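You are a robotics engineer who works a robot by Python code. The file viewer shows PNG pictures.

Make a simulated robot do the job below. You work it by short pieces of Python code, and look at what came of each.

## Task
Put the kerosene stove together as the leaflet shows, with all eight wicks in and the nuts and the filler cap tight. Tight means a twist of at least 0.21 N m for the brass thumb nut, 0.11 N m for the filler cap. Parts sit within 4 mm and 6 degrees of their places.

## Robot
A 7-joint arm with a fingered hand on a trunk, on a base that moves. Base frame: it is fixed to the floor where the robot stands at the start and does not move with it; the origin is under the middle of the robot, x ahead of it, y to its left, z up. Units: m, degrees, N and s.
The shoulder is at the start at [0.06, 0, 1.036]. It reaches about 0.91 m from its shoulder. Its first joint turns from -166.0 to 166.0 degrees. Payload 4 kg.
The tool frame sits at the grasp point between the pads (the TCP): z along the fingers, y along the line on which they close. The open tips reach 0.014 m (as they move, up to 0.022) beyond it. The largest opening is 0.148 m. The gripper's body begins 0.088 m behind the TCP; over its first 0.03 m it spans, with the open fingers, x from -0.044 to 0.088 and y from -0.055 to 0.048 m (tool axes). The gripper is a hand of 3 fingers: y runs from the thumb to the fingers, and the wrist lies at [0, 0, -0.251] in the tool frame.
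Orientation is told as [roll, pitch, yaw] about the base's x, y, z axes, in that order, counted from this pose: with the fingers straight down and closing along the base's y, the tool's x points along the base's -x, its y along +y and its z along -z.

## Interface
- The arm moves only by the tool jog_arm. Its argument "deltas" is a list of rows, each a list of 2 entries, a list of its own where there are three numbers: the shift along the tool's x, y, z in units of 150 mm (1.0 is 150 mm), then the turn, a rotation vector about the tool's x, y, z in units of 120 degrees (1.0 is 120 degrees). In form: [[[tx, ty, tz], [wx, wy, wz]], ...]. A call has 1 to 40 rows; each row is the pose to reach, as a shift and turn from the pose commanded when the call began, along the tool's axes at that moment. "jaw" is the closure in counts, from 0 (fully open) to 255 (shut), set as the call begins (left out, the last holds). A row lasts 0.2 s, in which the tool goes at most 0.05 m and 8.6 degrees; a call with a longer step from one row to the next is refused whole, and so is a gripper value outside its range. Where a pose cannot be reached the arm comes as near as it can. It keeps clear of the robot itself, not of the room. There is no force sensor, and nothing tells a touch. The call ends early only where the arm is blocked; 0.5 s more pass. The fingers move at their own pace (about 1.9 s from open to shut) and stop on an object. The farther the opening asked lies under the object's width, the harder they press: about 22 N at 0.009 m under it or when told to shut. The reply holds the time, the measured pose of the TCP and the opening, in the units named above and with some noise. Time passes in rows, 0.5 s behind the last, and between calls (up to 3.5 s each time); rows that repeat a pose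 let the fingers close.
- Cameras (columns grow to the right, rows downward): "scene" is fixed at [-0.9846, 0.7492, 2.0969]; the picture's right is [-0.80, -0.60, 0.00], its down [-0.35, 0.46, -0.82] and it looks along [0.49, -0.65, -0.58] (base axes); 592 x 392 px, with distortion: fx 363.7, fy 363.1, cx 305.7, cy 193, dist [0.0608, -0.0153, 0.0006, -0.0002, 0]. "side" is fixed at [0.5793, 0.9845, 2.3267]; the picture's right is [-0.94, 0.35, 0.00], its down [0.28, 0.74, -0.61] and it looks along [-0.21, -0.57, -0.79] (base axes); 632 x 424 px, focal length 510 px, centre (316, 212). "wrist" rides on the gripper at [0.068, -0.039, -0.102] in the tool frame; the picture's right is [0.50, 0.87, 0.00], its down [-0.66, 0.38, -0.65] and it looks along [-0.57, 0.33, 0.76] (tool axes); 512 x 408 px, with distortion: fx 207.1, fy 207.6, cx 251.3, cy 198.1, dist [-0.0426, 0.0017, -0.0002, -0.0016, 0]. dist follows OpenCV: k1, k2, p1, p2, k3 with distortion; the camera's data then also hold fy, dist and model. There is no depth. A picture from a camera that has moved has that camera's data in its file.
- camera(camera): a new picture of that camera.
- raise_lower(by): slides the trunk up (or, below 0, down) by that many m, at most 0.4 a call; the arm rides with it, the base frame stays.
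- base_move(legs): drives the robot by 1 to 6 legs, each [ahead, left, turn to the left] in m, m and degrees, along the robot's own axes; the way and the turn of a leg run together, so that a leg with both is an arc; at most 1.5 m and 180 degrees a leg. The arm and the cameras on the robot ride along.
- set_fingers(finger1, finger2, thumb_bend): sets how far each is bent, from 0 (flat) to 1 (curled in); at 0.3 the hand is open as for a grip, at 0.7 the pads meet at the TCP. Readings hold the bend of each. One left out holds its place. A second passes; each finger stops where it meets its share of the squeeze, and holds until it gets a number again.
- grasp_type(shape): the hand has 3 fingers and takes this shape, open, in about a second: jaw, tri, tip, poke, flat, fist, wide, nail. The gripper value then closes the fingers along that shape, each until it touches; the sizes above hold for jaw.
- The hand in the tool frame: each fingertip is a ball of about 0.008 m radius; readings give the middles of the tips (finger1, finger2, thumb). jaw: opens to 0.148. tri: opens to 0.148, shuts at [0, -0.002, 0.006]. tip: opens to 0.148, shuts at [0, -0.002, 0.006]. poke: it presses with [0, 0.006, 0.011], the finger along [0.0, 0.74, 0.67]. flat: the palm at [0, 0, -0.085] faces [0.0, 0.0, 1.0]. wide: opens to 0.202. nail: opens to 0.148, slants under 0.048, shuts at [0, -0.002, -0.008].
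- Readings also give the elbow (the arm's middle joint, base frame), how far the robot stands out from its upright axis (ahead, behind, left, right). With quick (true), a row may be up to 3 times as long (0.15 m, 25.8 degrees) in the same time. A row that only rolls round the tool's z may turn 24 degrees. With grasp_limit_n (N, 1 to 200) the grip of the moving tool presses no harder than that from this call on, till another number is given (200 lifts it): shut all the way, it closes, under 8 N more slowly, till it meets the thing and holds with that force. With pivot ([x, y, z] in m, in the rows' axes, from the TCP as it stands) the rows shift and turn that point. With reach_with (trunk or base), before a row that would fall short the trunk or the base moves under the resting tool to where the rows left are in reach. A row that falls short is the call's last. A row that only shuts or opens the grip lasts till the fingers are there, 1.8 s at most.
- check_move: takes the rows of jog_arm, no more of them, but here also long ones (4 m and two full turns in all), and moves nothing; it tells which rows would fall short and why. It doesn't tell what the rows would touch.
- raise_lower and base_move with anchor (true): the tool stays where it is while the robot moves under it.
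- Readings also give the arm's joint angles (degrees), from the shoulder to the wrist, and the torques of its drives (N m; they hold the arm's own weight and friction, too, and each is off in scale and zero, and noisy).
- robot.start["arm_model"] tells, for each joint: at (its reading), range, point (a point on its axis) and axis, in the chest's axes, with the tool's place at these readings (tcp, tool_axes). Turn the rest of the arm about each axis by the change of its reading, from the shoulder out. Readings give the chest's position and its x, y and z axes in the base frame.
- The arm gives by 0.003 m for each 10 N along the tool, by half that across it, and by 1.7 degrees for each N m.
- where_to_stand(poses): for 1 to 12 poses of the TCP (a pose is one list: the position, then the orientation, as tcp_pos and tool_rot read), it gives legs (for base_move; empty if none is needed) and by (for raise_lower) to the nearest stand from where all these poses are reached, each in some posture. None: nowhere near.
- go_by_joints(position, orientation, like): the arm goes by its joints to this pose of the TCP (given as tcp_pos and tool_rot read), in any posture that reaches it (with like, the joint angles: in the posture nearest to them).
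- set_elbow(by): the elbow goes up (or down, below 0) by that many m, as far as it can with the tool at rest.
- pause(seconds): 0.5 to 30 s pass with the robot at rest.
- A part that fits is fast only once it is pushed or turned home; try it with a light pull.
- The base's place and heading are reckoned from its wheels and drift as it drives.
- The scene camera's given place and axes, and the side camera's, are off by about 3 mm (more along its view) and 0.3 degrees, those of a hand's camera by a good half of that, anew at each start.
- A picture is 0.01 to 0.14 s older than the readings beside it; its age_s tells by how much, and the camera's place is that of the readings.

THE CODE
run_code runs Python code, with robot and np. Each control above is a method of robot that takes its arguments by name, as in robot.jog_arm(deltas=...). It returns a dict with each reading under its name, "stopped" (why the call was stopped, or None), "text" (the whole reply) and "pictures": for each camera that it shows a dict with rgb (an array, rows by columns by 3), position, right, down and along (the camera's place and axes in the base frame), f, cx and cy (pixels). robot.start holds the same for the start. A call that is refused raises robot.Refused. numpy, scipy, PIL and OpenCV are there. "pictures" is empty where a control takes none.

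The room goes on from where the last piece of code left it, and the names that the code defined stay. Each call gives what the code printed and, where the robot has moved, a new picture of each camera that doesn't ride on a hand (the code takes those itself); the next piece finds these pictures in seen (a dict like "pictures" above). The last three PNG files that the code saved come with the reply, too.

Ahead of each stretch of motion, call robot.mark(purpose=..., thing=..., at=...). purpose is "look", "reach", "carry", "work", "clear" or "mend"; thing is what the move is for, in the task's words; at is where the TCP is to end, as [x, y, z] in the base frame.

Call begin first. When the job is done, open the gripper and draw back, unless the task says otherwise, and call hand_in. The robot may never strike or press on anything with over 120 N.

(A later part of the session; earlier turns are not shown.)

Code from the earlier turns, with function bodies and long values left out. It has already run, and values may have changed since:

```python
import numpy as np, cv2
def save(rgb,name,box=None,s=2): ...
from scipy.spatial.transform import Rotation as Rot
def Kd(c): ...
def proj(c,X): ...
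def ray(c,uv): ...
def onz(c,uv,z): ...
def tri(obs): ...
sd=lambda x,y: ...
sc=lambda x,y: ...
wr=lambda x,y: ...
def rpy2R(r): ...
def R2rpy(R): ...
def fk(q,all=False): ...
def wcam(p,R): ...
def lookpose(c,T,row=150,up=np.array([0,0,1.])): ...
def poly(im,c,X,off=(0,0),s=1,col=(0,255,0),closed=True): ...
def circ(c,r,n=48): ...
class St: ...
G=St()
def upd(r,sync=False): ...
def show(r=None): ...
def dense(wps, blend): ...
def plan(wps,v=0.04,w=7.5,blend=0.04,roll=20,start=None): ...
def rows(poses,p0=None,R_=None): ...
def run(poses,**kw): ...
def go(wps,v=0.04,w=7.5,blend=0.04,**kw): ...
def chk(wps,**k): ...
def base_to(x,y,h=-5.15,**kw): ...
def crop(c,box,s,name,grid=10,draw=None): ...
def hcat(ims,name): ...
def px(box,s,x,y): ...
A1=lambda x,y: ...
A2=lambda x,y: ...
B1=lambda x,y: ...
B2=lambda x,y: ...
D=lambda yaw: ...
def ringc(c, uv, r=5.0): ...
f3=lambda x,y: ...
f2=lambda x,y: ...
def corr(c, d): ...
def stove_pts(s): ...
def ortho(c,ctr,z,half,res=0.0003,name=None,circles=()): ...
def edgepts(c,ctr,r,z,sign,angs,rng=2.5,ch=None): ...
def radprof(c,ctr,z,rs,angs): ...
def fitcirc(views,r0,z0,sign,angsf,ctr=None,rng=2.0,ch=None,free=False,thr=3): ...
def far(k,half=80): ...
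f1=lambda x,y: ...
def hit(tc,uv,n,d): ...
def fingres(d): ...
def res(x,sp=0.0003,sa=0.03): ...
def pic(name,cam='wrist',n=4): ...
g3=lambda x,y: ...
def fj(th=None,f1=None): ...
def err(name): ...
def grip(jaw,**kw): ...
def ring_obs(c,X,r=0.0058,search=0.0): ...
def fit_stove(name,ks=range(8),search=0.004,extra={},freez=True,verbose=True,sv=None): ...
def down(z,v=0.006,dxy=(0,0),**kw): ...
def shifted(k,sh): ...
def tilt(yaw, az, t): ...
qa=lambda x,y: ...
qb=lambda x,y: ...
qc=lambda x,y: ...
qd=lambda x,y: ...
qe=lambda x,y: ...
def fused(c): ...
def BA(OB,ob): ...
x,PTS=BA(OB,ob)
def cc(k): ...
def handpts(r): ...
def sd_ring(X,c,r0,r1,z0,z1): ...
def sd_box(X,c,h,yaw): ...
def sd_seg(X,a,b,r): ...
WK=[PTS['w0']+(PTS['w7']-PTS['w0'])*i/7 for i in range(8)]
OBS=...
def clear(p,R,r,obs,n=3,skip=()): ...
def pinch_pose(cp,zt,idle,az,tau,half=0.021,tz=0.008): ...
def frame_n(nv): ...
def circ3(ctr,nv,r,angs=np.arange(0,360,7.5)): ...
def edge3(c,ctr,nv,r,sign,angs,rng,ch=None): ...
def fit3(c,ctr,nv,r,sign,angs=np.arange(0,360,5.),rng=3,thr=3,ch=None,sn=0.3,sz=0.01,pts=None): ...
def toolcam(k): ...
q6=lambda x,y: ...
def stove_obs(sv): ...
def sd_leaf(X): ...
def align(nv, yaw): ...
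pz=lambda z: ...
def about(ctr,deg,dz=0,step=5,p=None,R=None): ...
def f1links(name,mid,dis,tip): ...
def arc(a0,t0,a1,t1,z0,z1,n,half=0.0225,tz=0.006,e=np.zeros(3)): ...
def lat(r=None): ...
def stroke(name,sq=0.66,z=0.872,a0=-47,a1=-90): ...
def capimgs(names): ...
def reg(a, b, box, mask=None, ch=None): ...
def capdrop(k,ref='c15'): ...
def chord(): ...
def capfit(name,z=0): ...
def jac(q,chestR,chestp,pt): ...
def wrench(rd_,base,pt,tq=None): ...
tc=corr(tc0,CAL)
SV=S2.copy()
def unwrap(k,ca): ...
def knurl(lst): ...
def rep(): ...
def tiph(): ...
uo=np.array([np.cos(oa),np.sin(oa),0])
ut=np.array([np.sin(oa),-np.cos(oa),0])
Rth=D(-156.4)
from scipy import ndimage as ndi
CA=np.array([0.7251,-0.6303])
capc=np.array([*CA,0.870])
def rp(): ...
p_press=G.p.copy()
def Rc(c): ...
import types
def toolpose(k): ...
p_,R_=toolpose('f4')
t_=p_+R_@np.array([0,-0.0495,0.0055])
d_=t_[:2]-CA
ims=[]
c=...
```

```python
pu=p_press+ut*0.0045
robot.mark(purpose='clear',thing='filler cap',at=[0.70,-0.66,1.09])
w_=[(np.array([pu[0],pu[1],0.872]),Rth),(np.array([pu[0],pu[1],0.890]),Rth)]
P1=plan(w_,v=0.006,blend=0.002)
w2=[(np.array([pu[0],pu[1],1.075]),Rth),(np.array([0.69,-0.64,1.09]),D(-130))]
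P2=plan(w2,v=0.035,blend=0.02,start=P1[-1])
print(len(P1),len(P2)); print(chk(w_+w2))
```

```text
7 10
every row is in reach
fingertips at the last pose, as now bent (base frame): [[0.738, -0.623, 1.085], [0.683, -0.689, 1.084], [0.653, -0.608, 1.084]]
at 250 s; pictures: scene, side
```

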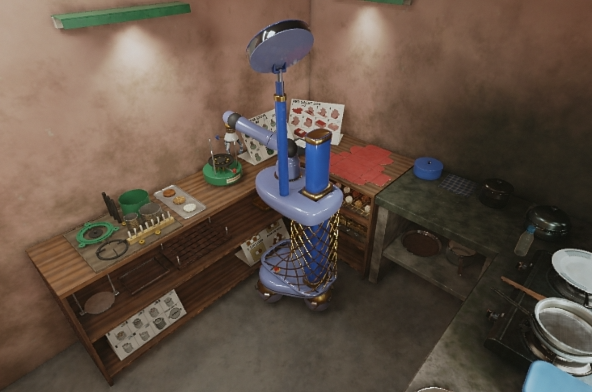

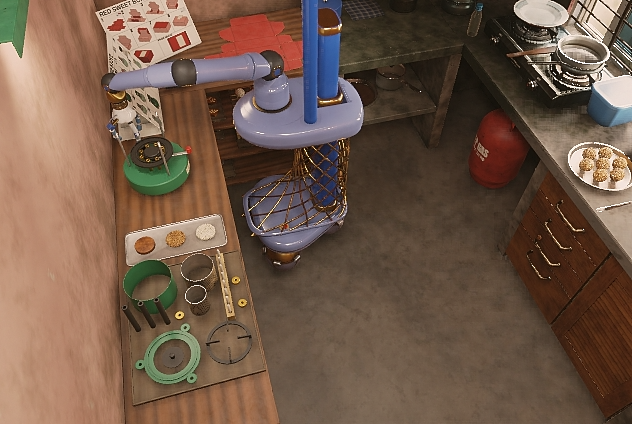

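```python
run(P1+P2)
print(G.last['stopped'],G.last['tcp_pos'])
pic('f5')
robot.mark(purpose='reach',thing='wick 1',at=[0.554,-0.038,0.86])
base_to(0.143,-0.27,-5.0)
show()
pic('g0')
save(cc('f5')['rgb'],'a.png',s=2); save(cc('g0')['rgb'],'b.png',s=2)
```

```text
None [0.6918, -0.6404, 1.0908]
f5 cam-tcp [ 0.6907 -0.6403  1.0895] [   0.24    0.13 -129.86] minus cmd mm [ 0.7 -0.3 -0.5] read-cmd [ 1.8 -0.4  0.8]
t 256.3 tcp [0.7194, -0.3192, 1.0904] [0.2, 0.2, -129.9] w 0.0843 bend [0.47, 0.47, 0.47] 
  q [-37.9, 45.7, -66.2, 78.2, 41.5, 81.8, 8.1] tq [-0.39, -9.31, -3.97, -3.54, 0.05, 0.03, -0.05] base [0.1431, -0.2697, -4.9] cz 1.1356 stop None
g0 cam-tcp [ 0.717  -0.3185  1.0913] [   0.08    0.11 -129.91] minus cmd mm [-2.4  0.7  0.9] read-cmd [0. 0. 0.]
at 256 s; pictures: scene, side, a.png, b.png
```

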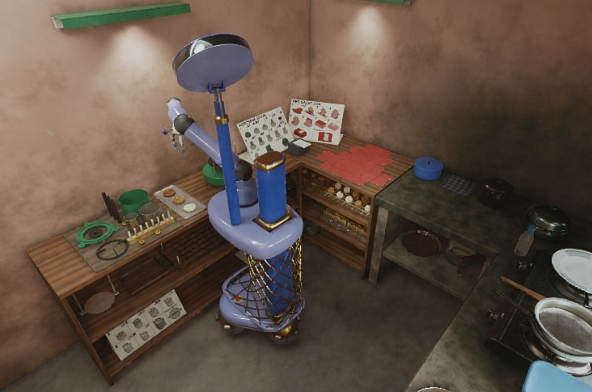

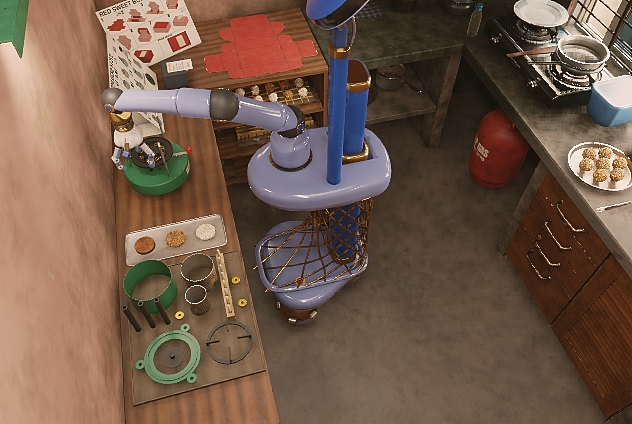

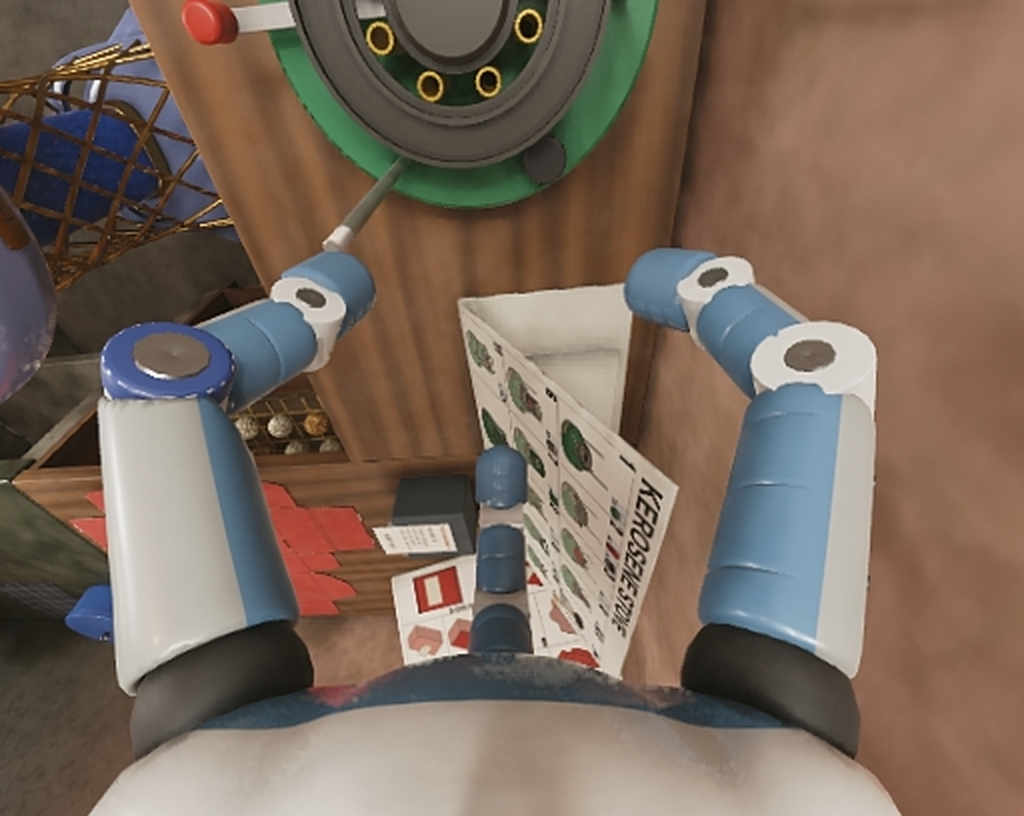

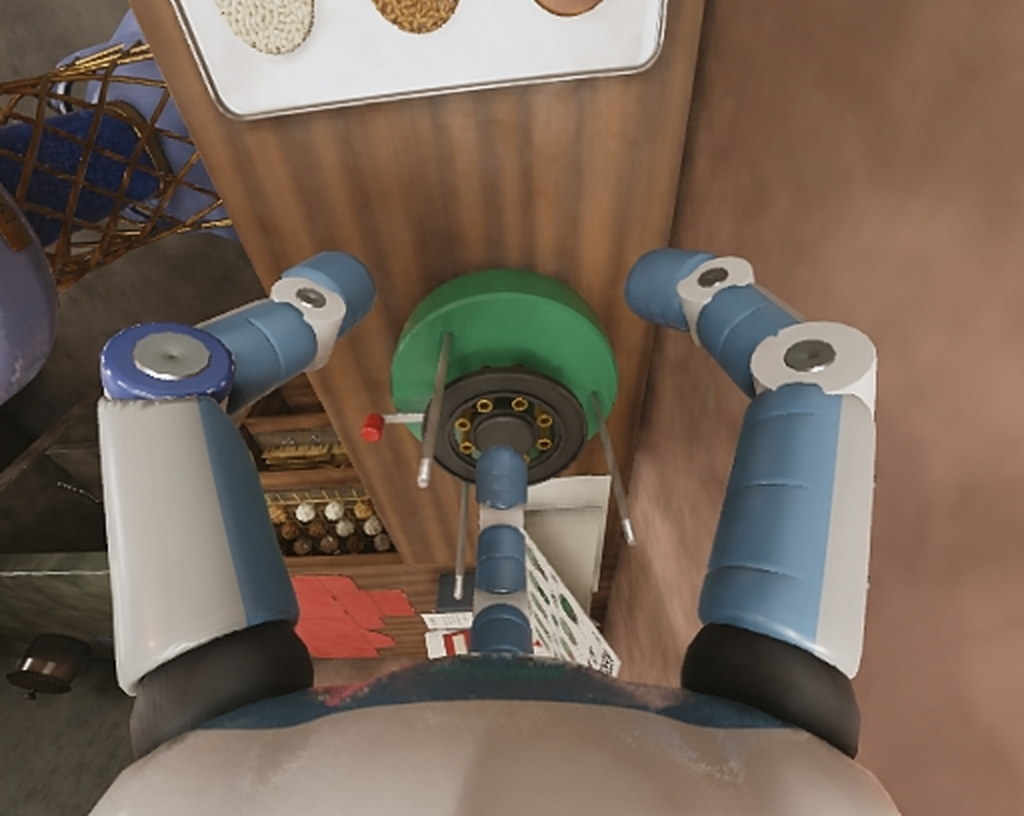

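```python
G.p=np.array([0.7175,-0.3183,1.09]);G.R=D(-129.95)
def base2(x,y,h=-5.0,**kw):
    L0=G.last;p0=G.p.copy();R0=G.R.copy()
    def fr(L):
        ax=np.array(L['chest axes']);a=0.5*(np.degrees(np.arctan2(ax[0,1],ax[0,0]))+L['robot x, y, heading'][2])
        return 0.5*(np.array(L['chest position'][:2])+np.array(L['robot x, y, heading'][:2])),a
    c0,a0=fr(L0);r=base_to(x,y,h,**kw);c1,a1=fr(r)
    if not r['stopped'] and not kw.get('anchor'):
        Q=Rot.from_euler('z',a1-a0,degrees=True).as_matrix()
        G.p=np.r_[c1,0]+Q@(p0-np.r_[c0,0]);G.R=Q@R0
    elif not r['stopped']:
        G.p=p0;G.R=R0
    print('base',r['robot x, y, heading'],'read-cmd',((r['tcp_pos']-G.p)*1000).round(1),r['tool_rot'],r['stopped'])
    return r
SV_old=SV.copy()
s_=fit_stove('g0',ks=[0,1,2,3,4,7],search=0.006)
print(s_)
c=cc('g0');o=stove_pts(s_)
crop(c,(180,120,340,310),6,'a.png',draw=[(v[None],(0,255,255)) for v in o.values()])
SOB=stove_obs(s_)
for k in range(8):
    t=o['t%d'%k]
    row=[]
    for yw in range(-240,46,15):
        cl=min(clear(np.array([t[0],t[1],z]),D(yw),r_,{a:b for a,b in SOB.items() if a.startswith('rod')},n=1)[0][0] for z,r_ in((0.926,0.008),(0.935,0.02),(0.96,0.013)))
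        row.append(int(cl))
    print(k,row)
print(list(range(-240,46,15)))
for i in range(8):
    ob={a:b for a,b in OBS.items() if not(a.startswith('wick') and int(a[4])<=i)}
    row=[]
    for yw in range(-240,46,15):
        cl=min(clear(np.array([WK[i][0],WK[i][1],z+0.003]),D(yw),r_,ob,n=1)[0][0] for z,r_ in((0.860,0.012),(0.860,0.019),(0.875,0.019)))
        row.append(int(cl))
    print(i,row)
```

```text
g0 ['t1', 't2', 't3', 't7'] d [-0.8704 -0.7328 -0.3275 -0.4114] res [ 0.2 -0.3  0.   0.2 -1.4  0.2  0.7  0. ]
[  0.683   -0.5366  -6.1701   0.043    0.9051   0.0976   1.0261   0.1028 -60.6      0.8676]
0 [9, 9, 10, 8, -2, -2, 8, 10, 9, 9, 10, 8, -2, -2, 8, 10, 9, 9, 10, 8]
1 [-4, 11, 29, 28, 25, 28, 18, 11, 13, 23, 13, -2, 2, 21, 21, 14, 16, 25, 29, 24]
2 [4, 5, 5, 5, 4, -1, -13, 0, 4, 5, 5, 5, 4, 0, -9, 0, 4, 5, 5, 5]
3 [18, 18, 18, 7, 0, 5, 18, 12, 3, 9, 18, 10, 3, 8, 18, 18, 18, 18, 18, 3]
4 [8, 18, 18, 18, 18, 18, 10, 3, 2, 15, 18, 18, 18, 18, 7, 0, 5, 18, 12, 3]
5 [5, 5, 4, 4, 2, -8, -2, 4, 5, 5, 4, 4, 1, -11, -3, 4, 5, 5, 4, 4]
6 [23, 29, 15, -2, 2, 19, 28, 25, 27, 29, 25, 14, 10, 16, 25, 6, -3, 9, 27, 17]
7 [5, 10, 9, 9, 10, 10, -1, -3, 6, 10, 9, 9, 10, 10, -1, -3, 6, 10, 9, 9]
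[-240, -225, -210, -195, -180, -165, -150, -135, -120, -105, -90, -75, -60, -45, -30, -15, 0, 15, 30, 45]
0 [-1, 0, 0, -4, -5, -1, 3, -3, -6, -5, 0, -6, -8, -2, 3, -3, -6, -5, 0, -6]
1 [-10, -8, -2, -4, -5, -11, -10, -10, -10, -10, -4, -6, -8, -11, -10, -10, -10, -10, -4, -6]
2 [-9, -2, -2, -11, -10, -10, -10, -10, -10, -3, -2, -11, -10, -10, -10, -10, -10, -3, -1, -9]
3 [7, -1, -9, -10, -10, -11, -10, -3, 6, -1, -9, -10, -10, -11, -10, -3, 6, 0, -5, -9]
4 [12, 4, -1, -4, -5, -1, 4, 10, 12, 4, -1, -6, -8, -2, 4, 10, 12, 6, 0, -6]
5 [12, 7, 0, -4, -5, -1, 4, 10, 12, 6, 0, -6, -8, -2, 4, 10, 12, 6, 0, -6]
6 [12, 7, 0, -4, -5, -1, 4, 10, 12, 6, 0, -6, -8, -2, 4, 10, 12, 6, 0, -6]
7 [27, 27, 27, 28, 28, 29, 29, 28, 27, 27, 27, 28, 28, 29, 29, 28, 27, 27, 27, 28]
at 256 s; pictures: a.png
```

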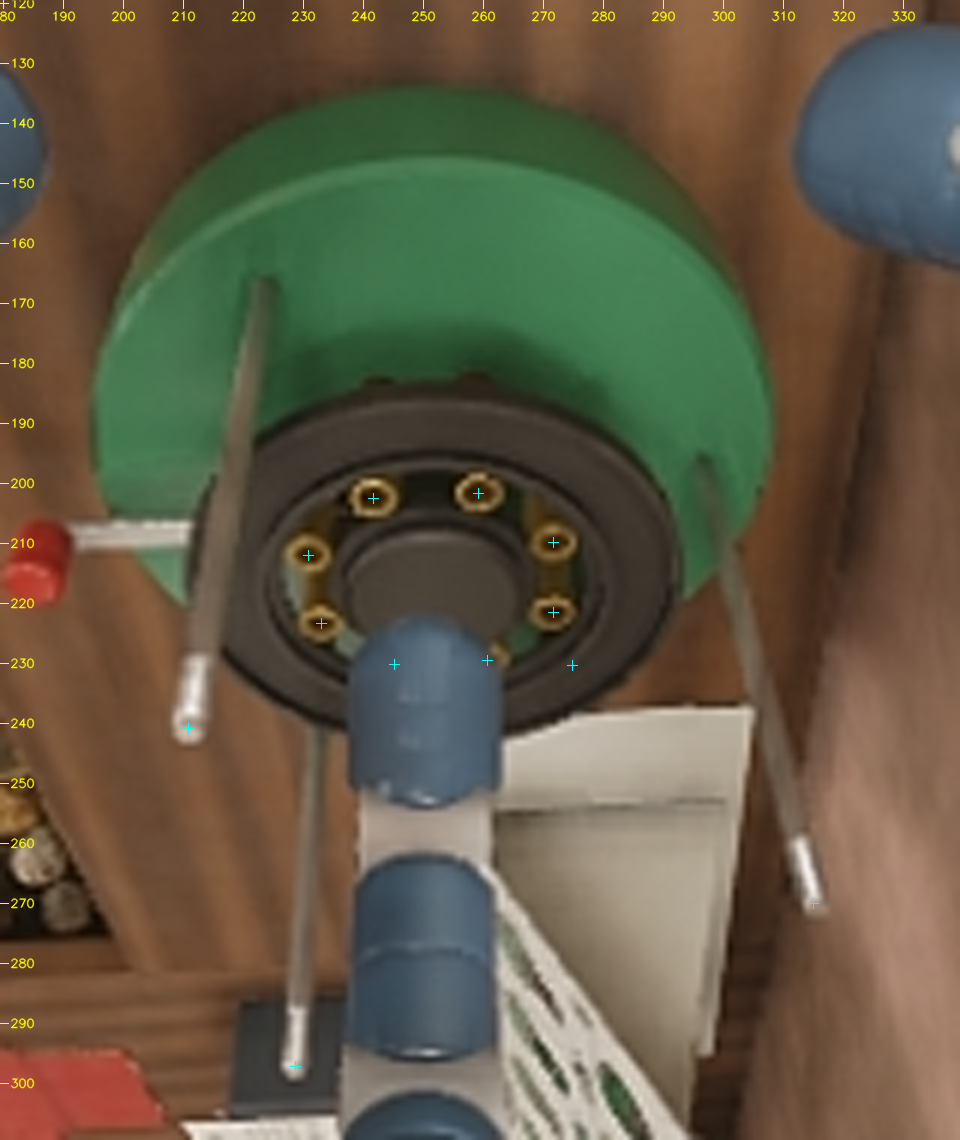

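```python
SV=s_.copy()
ys=list(range(-180,-55,5));print('   ',ys)
for i in range(7,-1,-1):
    ob={a:b for a,b in OBS.items() if not(a.startswith('wick') and int(a[4])>=i)}
    for ro in (0.017,):
        row=[];nm=[]
        for yw in ys:
            cl=min(clear(np.array([WK[i][0],WK[i][1],z+0.003]),D(yw),r_,ob,n=1)[0] for z,r_ in((0.861,0.012),(0.861,ro),(0.875,ro)))
            row.append(int(cl[0]));nm.append(cl)
        j=int(np.argmax(row));print(i,row,ys[j],nm[j])
k='s4'
for k in ['s2','s3','s4','p1','p2','p3']:
    print(k,cc(k)['position'],proj(cc(k),WK[7]-[0,0,0.003]),proj(cc(k),WK[0]-[0,0,0.003]))
```

```text
[-180, -175, -170, -165, -160, -155, -150, -145, -140, -135, -130, -125, -120, -115, -110, -105, -100, -95, -90, -85, -80, -75, -70, -65, -60]
7 [12, 10, 8, 7, 4, 2, 0, -1, -3, -5, -6, -7, -7, -5, -4, -2, 0, 2, 4, 6, 8, 10, 12, 13, 12] -65 (13.8, 'wick6', 'f2-d')
6 [12, 10, 8, 7, 4, 2, 0, -1, -3, -5, -6, -7, -7, -5, -4, -2, 0, 2, 4, 6, 8, 10, 12, 13, 12] -65 (13.8, 'wick5', 'f2-d')
5 [12, 10, 8, 7, 4, 2, 0, -1, -3, -5, -6, -7, -7, -5, -4, -2, 0, 2, 4, 6, 8, 10, 12, 13, 12] -65 (13.8, 'wick4', 'f2-d')
4 [0, 1, 3, 5, 4, 2, 0, -1, -3, -5, -6, -7, -7, -5, -4, -2, 0, 1, 0, 0, -1, -1, -1, 0, 0] -165 (5.6, 'outer', 'f1-m')
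3 [-10, -10, -10, -11, -10, -10, -9, -7, -4, -5, -6, -7, -7, -5, -4, -2, -3, -5, -8, -10, -11, -10, -11, -10, -10] -105 (-2.1, 'wick2', 'f2-d')
2 [-10, -10, -9, -10, -10, -10, -10, -9, -10, -10, -10, -10, -10, -9, -6, -3, 0, 0, -2, -5, -8, -10, -11, -10, -10] -100 (-0.3, 'outer', 'f1-m')
1 [-2, -5, -7, -10, -10, -11, -10, -10, -9, -10, -9, -10, -10, -10, -10, -10, -8, -6, -3, 0, 2, 5, 3, 0, -2] -75 (5.7, 'outer', 'f1-m')
0 [19, 19, 15, 12, 9, 6, 4, 1, 0, -1, -3, -4, -4, -4, -4, -3, -2, 0, 1, 3, 5, 8, 11, 14, 17] -180 (19.3, 'outer', 'th-m')
s2 [ 0.6294 -0.7284  1.1772] [[489.7906 264.6804]] [[480.0774 232.9391]]
s3 [ 0.5955 -0.5771  1.1755] [[775.4827  40.4481]] [[661.2129  16.1187]]
s4 [ 0.5293 -0.4184  1.1734] [[ 2.4569e+10 -2.3891e+10]] [[1211.3707 -990.5624]]
p1 [0.5176 0.0306 1.0926] [[ 430.7837 -182.3705]] [[255.2574 113.4598]]
p2 [0.4865 0.1765 1.0265] [[358.7456  86.2567]] [[228.5271 244.3151]]
p3 [0.4838 0.1763 0.9511] [[427.9666 130.7711]] [[224.8041 304.8338]]
at 256 s; pictures: none, as the robot has not moved
```

```python
WKc=[w-np.array([0,0,0.003]) for w in WK]
robot.mark(purpose='reach',thing='wick 1',at=[0.571,0.178,0.862])
w_=[(np.array([0.573,0.172,0.95]),D(-65)),(np.array([0.5713,0.1777,0.895]),D(-65))]
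print(chk(w_))
go(w_,v=[0.045,0.025],blend=0.04,jaw=222)
show(); pic('w7a'); c=cc('w7a')
save(c['rgb'],'b.png',s=2)
crop(c,(170,60,340,220),6,'a.png',draw=[(w[None],(255,0,0)) for w in WKc[4:]])
```

```text
every row is in reach
fingertips at the last pose, as now bent (base frame): [[0.578, 0.226, 0.889], [0.614, 0.148, 0.889], [0.528, 0.155, 0.889]]
t 260.0 tcp [0.5734, 0.1762, 0.8956] [0.3, 0.0, -64.8] w 0.0192 bend [0.65, 0.65, 0.65] 
  q [-77.8, 62.7, -42.8, 68.8, 42.2, 63.5, 2.8] tq [0.12, -11.78, -3.36, -3.71, 0.02, 0.06, -0.08] base [0.1431, -0.27, -4.9] cz 1.1353 stop None
w7a cam-tcp [0.5729 0.1754 0.8965] [  0.2   -0.13 -64.81] minus cmd mm [ 1.6 -2.3  1.5] read-cmd [ 2.1 -1.5  0.6]
at 260 s; pictures: scene, side, b.png, a.png
```

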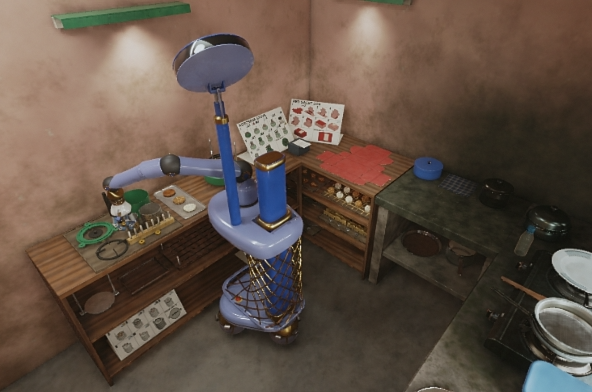

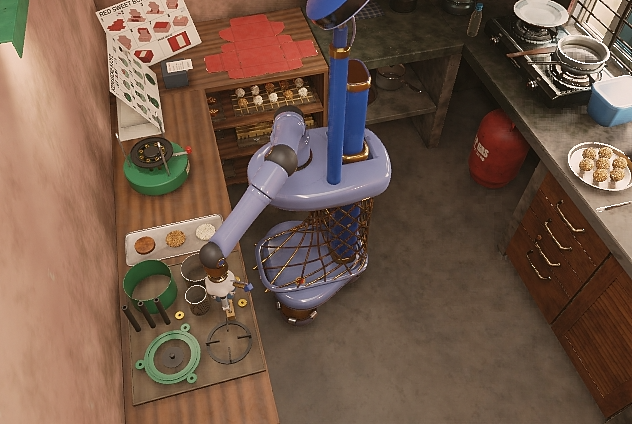

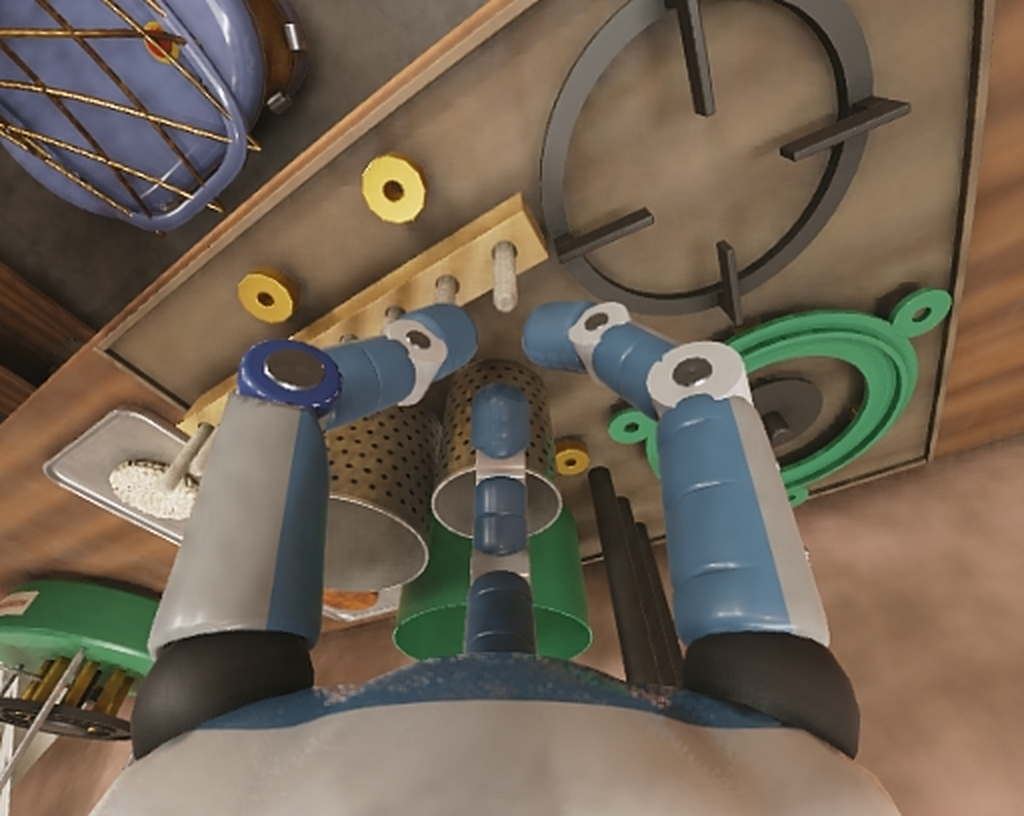

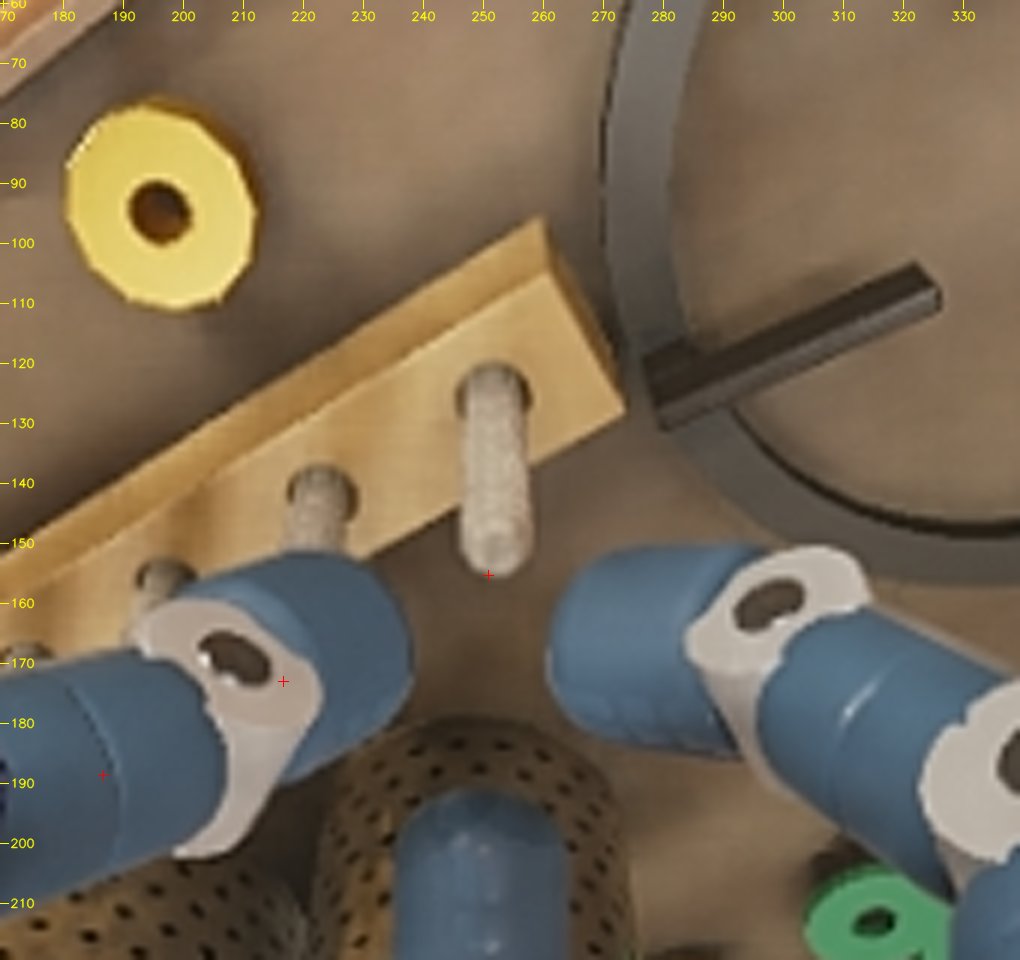

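```python
c=cc('w7a')
print('top',onz(c,(251.7,151.0),0.863),onz(c,(251.7,151.0),0.860))
print('hole',onz(c,(251.6,125.7),0.816),onz(c,(223.0,142.5),0.816),onz(c,(197,157.5),0.816))
print('nut2',onz(c,(196,94.7),0.8015),PTS['n2'])
print('nut1',onz(c,(132.3,149.3),0.8015),PTS['n1'])
print('rA',onz(c,(260.6,104.3),0.816),PTS['rA'],'rB',onz(c,(273.5,127.8),0.816),PTS['rB'],'rAb',onz(c,(259.5,95.6),0.7895))
ims=[]
for k in ['p2','p3']:
    c2=cc(k);uv=proj(c2,WKc[7])[0]
    ims.append(crop(c2,(uv[0]-70,uv[1]-50,uv[0]+30,uv[1]+50),7,None,draw=[(w[None],(255,0,0)) for w in WKc[4:]]+[((w*[1,1,0]+[0,0,0.816])[None],(0,0,255)) for w in WKc[4:]]))
hcat(ims,'a.png')
crop(c,(235,110,270,165),16,'b.png',grid=5)
```

```text
top [0.5688 0.1802 0.863 ] [0.5701 0.1793 0.86  ]
hole [0.569  0.1803 0.816 ] [0.5669 0.1489 0.816 ] [0.5644 0.1173 0.816 ]
nut2 [0.5225 0.153  0.8015] [0.525  0.1512 0.8051]
nut1 [0.5221 0.0601 0.8015] [0.5235 0.0587 0.8039]
rA [0.5582 0.1971 0.816 ] [0.5607 0.1944 0.8193] rB [0.5819 0.1955 0.816 ] [0.5845 0.1926 0.8194] rAb [0.5582 0.1971 0.7895]
at 260 s; pictures: a.png, b.png
```

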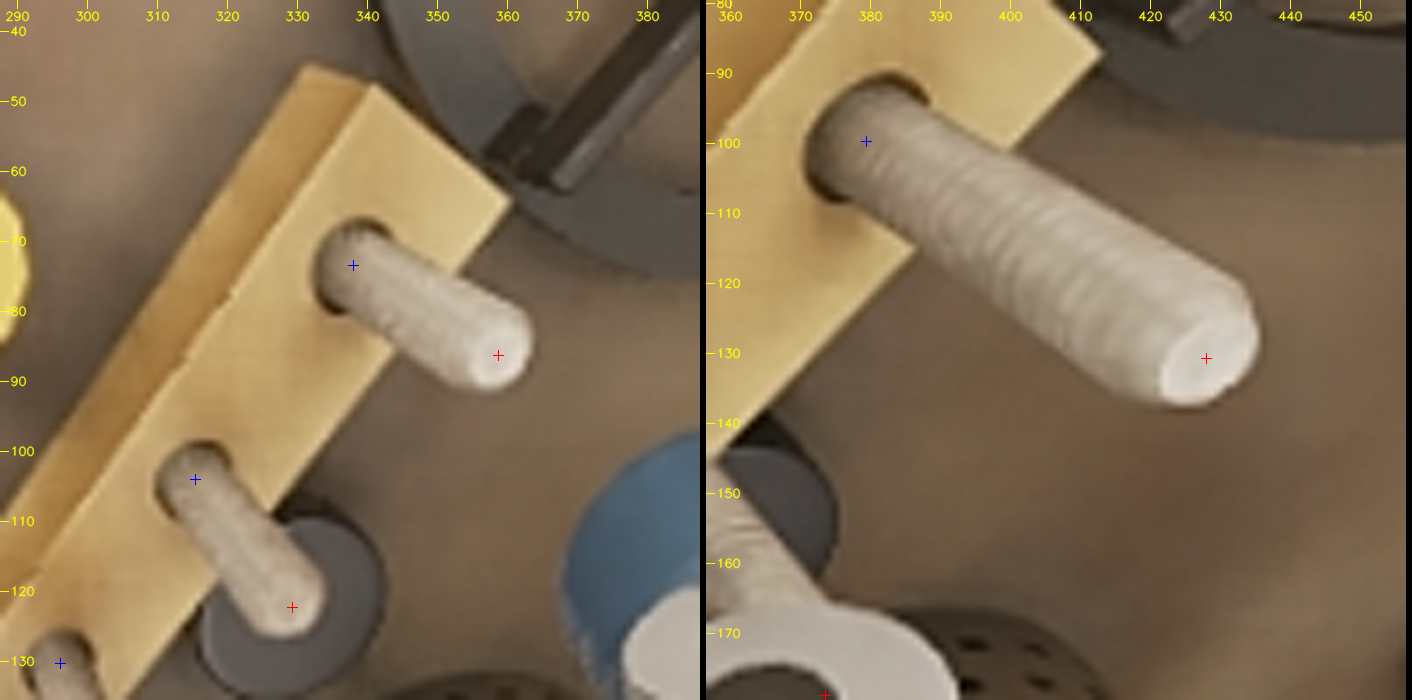

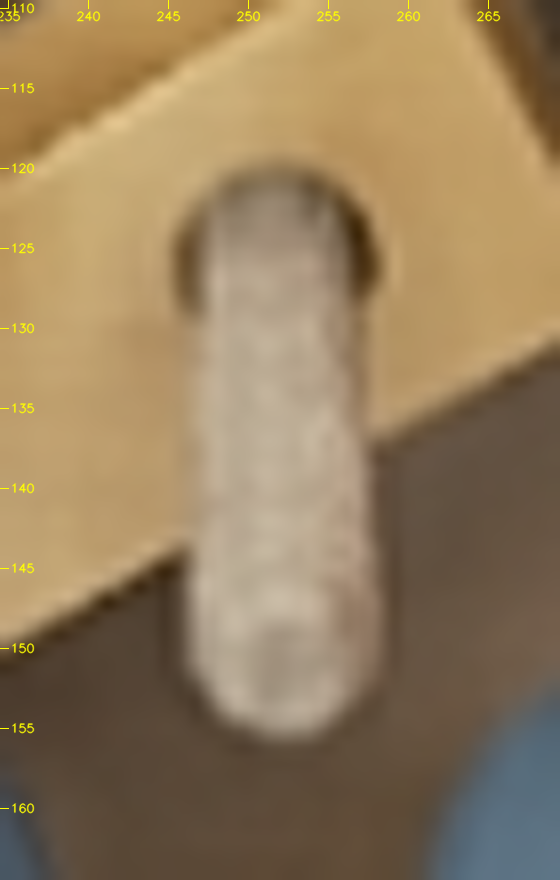

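```python
WH=[np.array([0.5689,0.1802,0.863])-(7-i)*np.array([0.00245,0.0311,0]) for i in range(8)]
print(WH[0],WH[5],WH[6])
e=err('w7a')
tg=WH[7]-e+[0,0,-0.002]
go([(tg+[0,0,0.018],D(-65)),(tg,D(-65))],v=0.012,blend=0.01)
pic('w7b'); c=cc('w7b'); print(err('w7b'))
crop(c,(200,110,300,220),8,'a.png',draw=[(WH[7][None],(255,0,0)),((WH[7]*[1,1,0]+[0,0,0.816])[None],(0,0,255)),(np.array([toolpose('w7b')[0]]),(0,255,0))])
```

```text
[ 0.5517 -0.0375  0.863 ] [0.564 0.118 0.863] [0.5665 0.1491 0.863 ]
w7b cam-tcp [0.5689 0.18   0.8593] [  0.13  -0.24 -64.86] minus cmd mm [ 1.8 -2.  -0.7] read-cmd [ 1.8 -2.6 -0.8]
[ 0.0018 -0.0023 -0.0007]
at 261 s; pictures: scene, side, a.png
```

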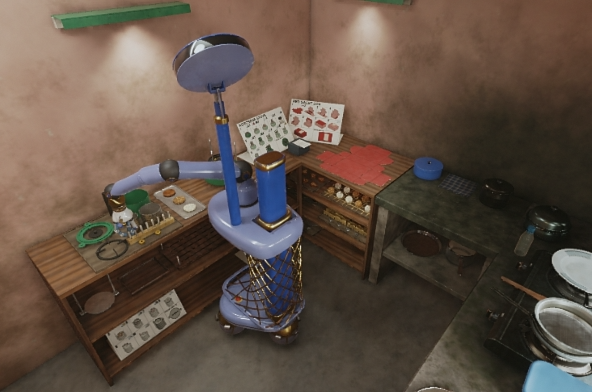

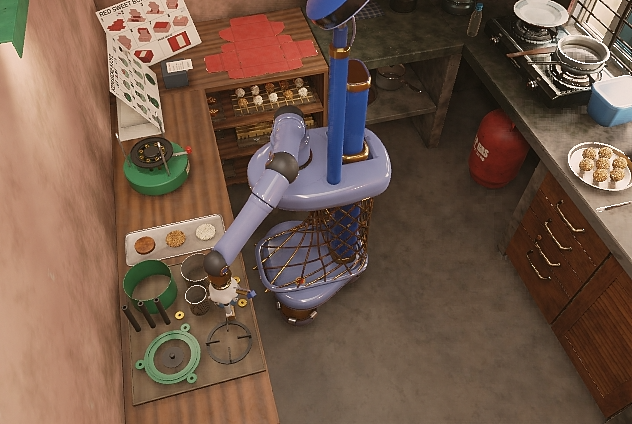

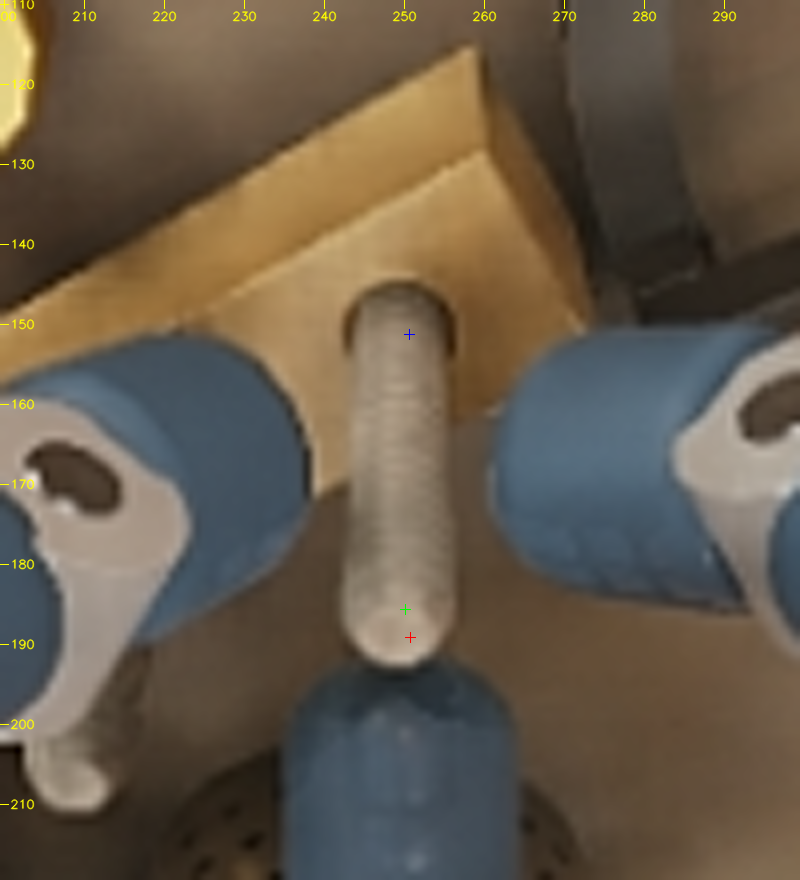

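```python
grip(255,grasp_limit_n=15)
pic('w7c')
robot.mark(purpose='carry',thing='wick 1',at=[0.70,-0.577,0.935])
p0=G.p.copy()
go([(p0+[0,0,0.035],G.R),(p0+[0,0,0.09],G.R)],v=[0.012,0.03],blend=0.0)
show(); pic('w7d')
ims=[crop(toolcam(k),(215,115,285,205),9,None,draw=[(np.array([[0,0,z]]),(255,0,0)) for z in (0,0.03,0.06,0.07)]) for k in ['w7c','w7d']]
hcat(ims,'a.png')
```

```text
w 0.0047 [0.7, 0.69, 0.69] [[0.0084, 0.0049, 0.0063], [-0.01, 0.0049, 0.005], [0.0001, -0.0088, 0.0044]]
w7c cam-tcp [0.5688 0.1801 0.8596] [  0.15  -0.19 -64.85] minus cmd mm [ 1.7 -1.9 -0.3] read-cmd [ 1.7 -2.6 -0.5]
t 264.1 tcp [0.5702, 0.1809, 0.9514] [0.4, 0.0, -64.8] w 0.0055 bend [0.7, 0.69, 0.69] 
  q [-78.7, 58.5, -44.7, 66.7, 39.7, 69.2, 5.0] tq [0.29, -11.74, -3.27, -3.92, 0.1, 0.12, -0.07] base [0.1431, -0.27, -4.9] cz 1.1354 stop None
w7d cam-tcp [0.5692 0.1812 0.9507] [  0.25  -0.15 -64.88] minus cmd mm [ 2.1 -0.9  0.8] read-cmd [ 3.1 -1.2  1.4]
at 264 s; pictures: scene, side, a.png
```

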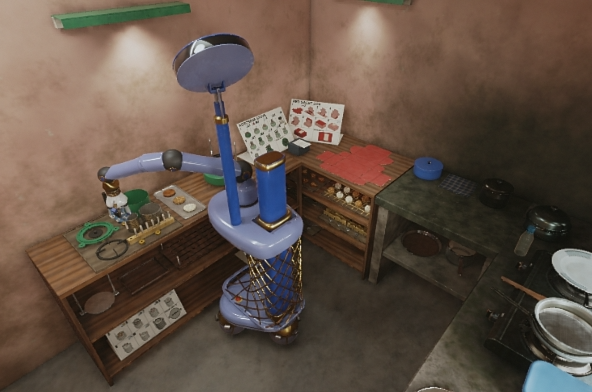

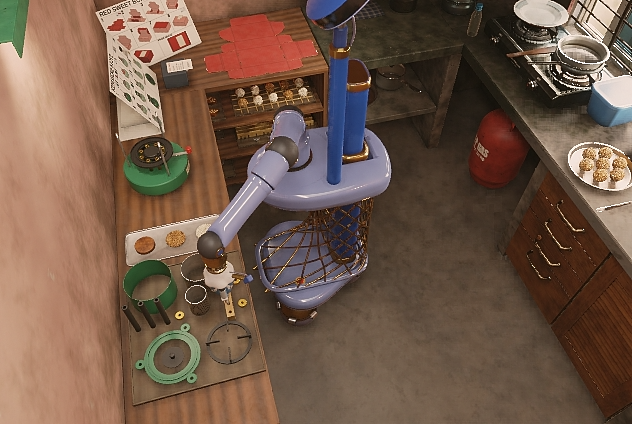

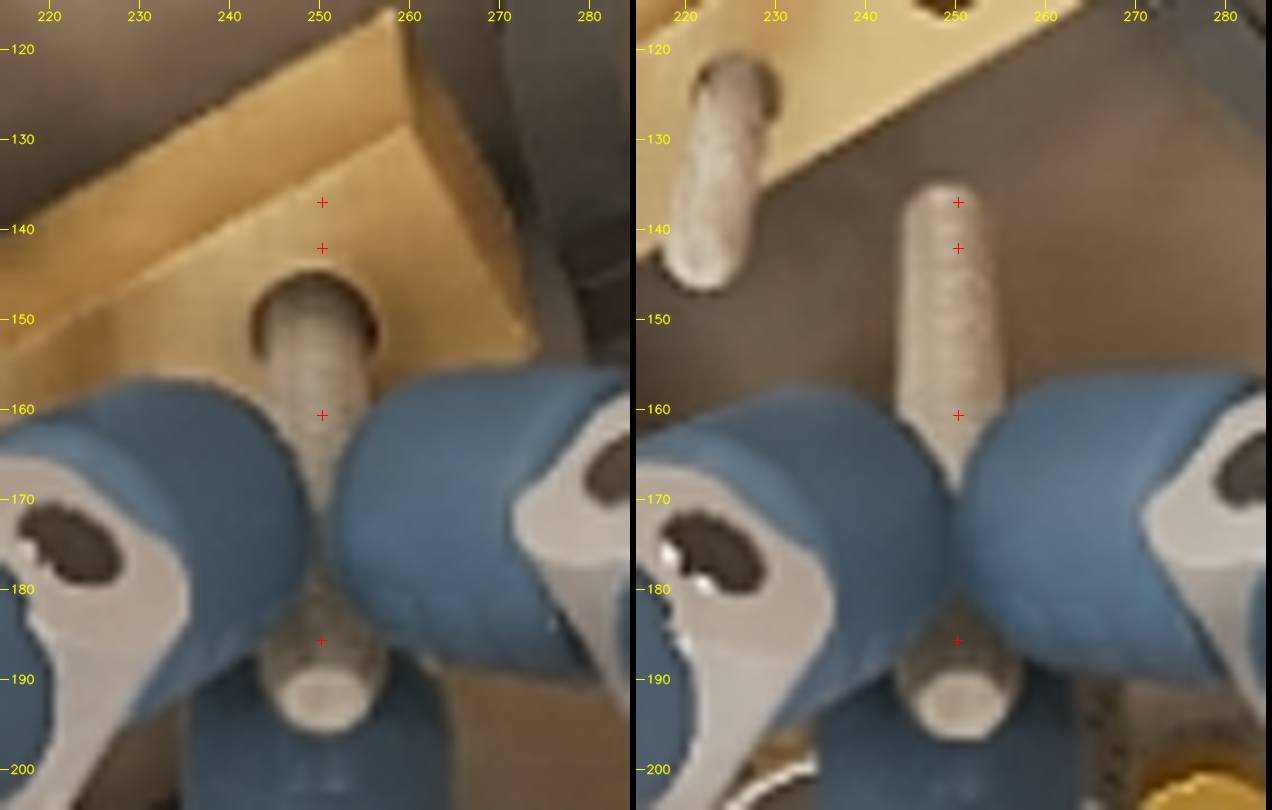

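```python
def pathclear(poses,r,obs,extra=None):
    best=(1e9,)
    prev=(G.p,G.R)
    for p_,R_ in poses:
        for t in (0.5,1):
            q=prev[0]*(1-t)+p_*t
            cl=clear(q,R_,r,obs,n=1)[0]
            if cl[0]<best[0]: best=cl+(q.round(3),)
            if extra is not None:
                X=q+extra[0]@R_.T
                for k,f_ in obs.items():
                    d_=float((f_(X)-extra[1]).min())*1000
                    if d_<best[0]: best=(round(d_,1),k,'held',q.round(3))
        prev=(p_,R_)
    return best
WICK=(np.c_[np.zeros((8,2)),np.linspace(0,0.066,8)],0.004)
def rodobs(): return {a:b for a,b in stove_obs(SV).items() if a.startswith('rod')}
YP=-90
def carry_wps(k,off=np.zeros(3),zh=0.981):
    t=stove_pts(SV)['t%d'%k]+off
    via=np.array([0.705,-0.44,1.06]) if k not in (3,4) else np.array([0.585,-0.46,1.06])
    return [(np.array([G.p[0]+0.02,G.p[1]-0.10,1.02]),D(0.8*R2rpy(G.R)[2]+0.2*YP)),(via,D(YP)),(np.array([t[0],t[1],1.045]),D(YP)),(np.array([t[0],t[1],zh]),D(YP))]
w_=carry_wps(6,off=np.array([-0.001,0.001,0]))
P_=plan(w_,v=[0.045,0.048,0.04,0.02],blend=0.04)
print(len(P_),pathclear(P_,0.011,rodobs(),WICK)); print(chk(w_))
run(P_); show()
pic('w7e'); c=cc('w7e'); o=stove_pts(SV)
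crop(c,(170,50,330,210),6,'a.png',draw=[(o['t%d'%k][None],(0,255,255)) for k in range(8)])
save(c['rgb'],'b.png',s=2)
```

```text
22 (30.1, 'rodR', 'th-p', array([ 0.694, -0.577,  0.981]))
every row is in reach
fingertips at the last pose, as now bent (base frame): [[0.7, -0.57, 0.976], [0.701, -0.587, 0.976], [0.687, -0.578, 0.976]]
t 268.9 tcp [0.6958, -0.578, 0.982] [0.3, 0.0, -89.9] w 0.0058 bend [0.7, 0.69, 0.69] 
  q [0.7, 56.3, -50.4, 68.8, 42.5, 72.9, -54.6] tq [-0.2, -11.22, -3.41, -3.35, 0.15, -0.01, -0.05] base [0.1431, -0.27, -4.9] cz 1.1345 stop None
w7e cam-tcp [ 0.6954 -0.5774  0.9816] [  0.3   -0.05 -89.86] minus cmd mm [ 1.3 -0.6  0.6] read-cmd [ 1.7 -1.2  1. ]
at 269 s; pictures: scene, side, a.png, b.png
```

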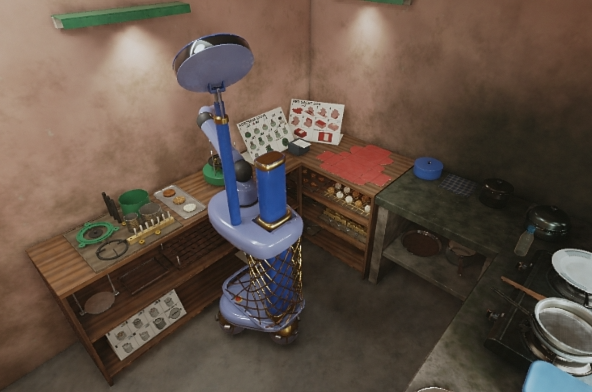

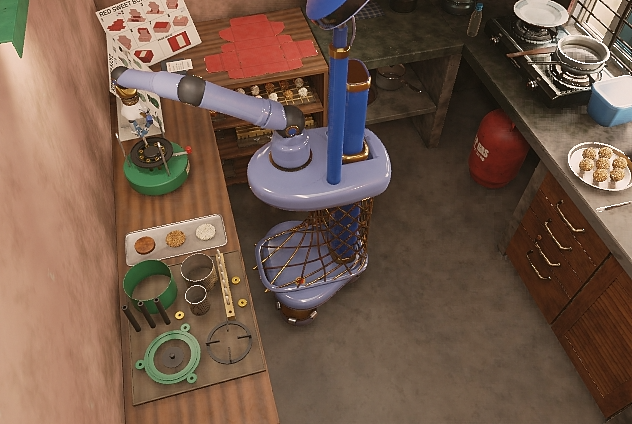

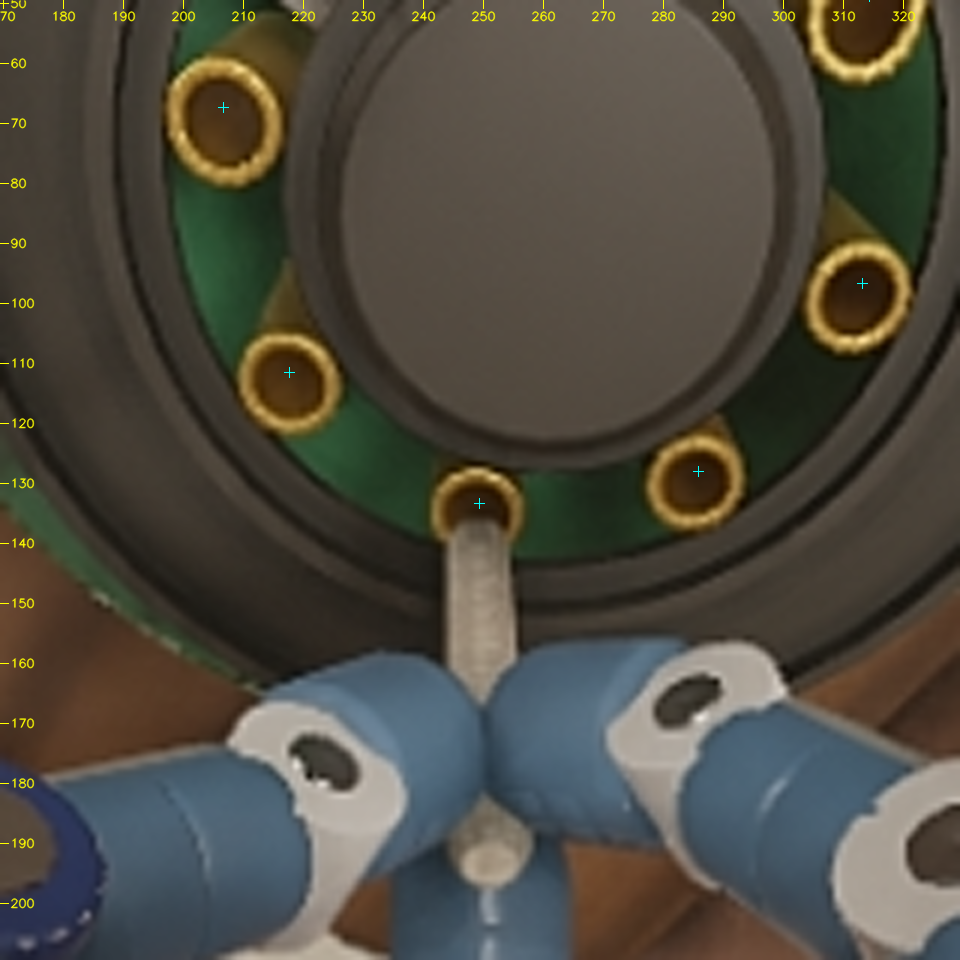

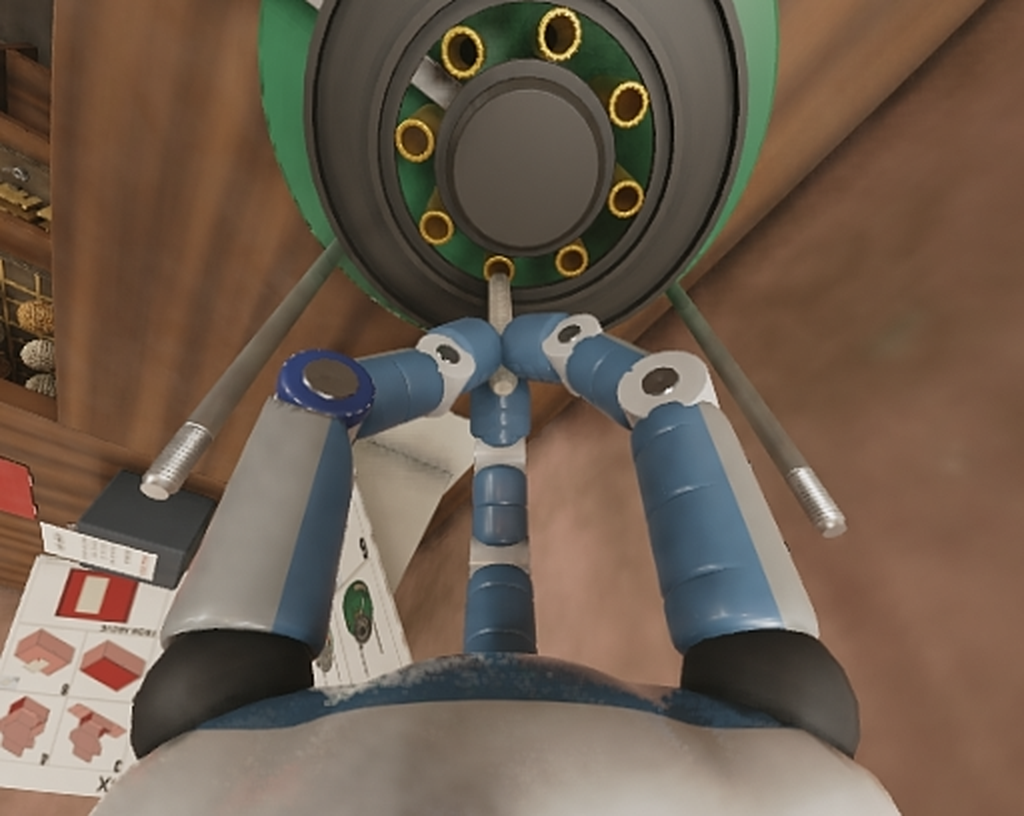

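```python
from scipy.ndimage import map_coordinates
def wick_end(name,guess=(249.5,135.3)):
    im=G.pics[name]['rgb'].astype(np.float32);B=im[...,2]   # blue channel: wick bright, brass and plate dark
    # column centre on rows 141..156
    cs=[]
    for r_ in range(int(guess[1])+7,156):
        xs=np.arange(238,262,0.1);v=map_coordinates(B,[np.full_like(xs,r_),xs],order=1)
        m=np.percentile(v,85);lo=np.percentile(v,20);th=(m+lo)/2*0.95
        on=v>th;lab,n=ndi.label(on)
        if n==0: continue
        j=np.argmax(np.bincount(lab)[1:])+1;x=xs[lab==j];cs.append((r_,(x[0]+x[-1])/2,x[-1]-x[0]))
    cs=np.array(cs);k=np.polyfit(cs[:,0],cs[:,1],1)
    ys=np.arange(125,150,0.1);v=np.mean([map_coordinates(B,[ys,np.polyval(k,ys)+dx],order=1) for dx in(-1,0,1)],0)
    hi=np.median(v[(ys>guess[1]+3)&(ys<guess[1]+8)]);i0=np.where(ys>guess[1]+5)[0][0];lo=v[:i0].min()
    i=i0
    while i>0 and v[i]>(hi+lo)/2: i-=1
    ye=ys[i]+0.05
    return np.array([np.polyval(k,ye+2.7),ye+2.7]),k,cs[:,2].mean()
def wick_off(name,k,zb=0.069,ks=range(8)):
    s=fit_stove(name,ks=[j for j in ks if j!=k],search=0.003)
    uv,kk,wd=wick_end(name);c=cc(name);p_,R_=toolpose(name)
    bt=hit(tc,uv,np.array([0,0,1.]),zb);bw=p_+R_@bt;t=stove_pts(s)['t%d'%k]
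    print('wick end px',uv.round(2),'slope',kk[0].round(3),'w',wd.round(1),'tool mm',(bt*1e3).round(1),'tube-end mm',((t-bw)*1e3).round(2),'tube',t)
    return s,t,bw,bt
s_,t_,bw_,bt_=wick_off('w7e',6); print(s_)
c=cc('w7e')
crop(c,(232,118,268,160),20,'a.png',grid=5,draw=[(circ(t_,0.005),(0,255,255)),(circ(t_,0.007),(0,255,255)),(circ(bw_,0.0027),(255,0,0)),(circ(bw_+[0,0,0.003],0.004),(255,0,0))])
```

```text
w7e ['t0', 't1', 't2', 't3', 't4', 't5', 't7'] d [ 0.7629 -1.5801 -0.2    -0.3326] res [-0.6  0.2 -0.3 -0.3  0.8 -0.5 -0.1 -0.4  0.2  0.7  0.6  0.5 -0.8  0.2]
wick end px [248.89 139.25] slope 0.06 w 10.7 tool mm [-2.  -0.3 69. ] tube-end mm [ 0.03  0.32 -8.06] tube [ 0.6957 -0.5795  0.9047]
[  0.6837  -0.5382  -6.3701   0.043    0.9047   0.0976   1.0257   0.1028 -60.6      0.8673]
at 269 s; pictures: a.png
```

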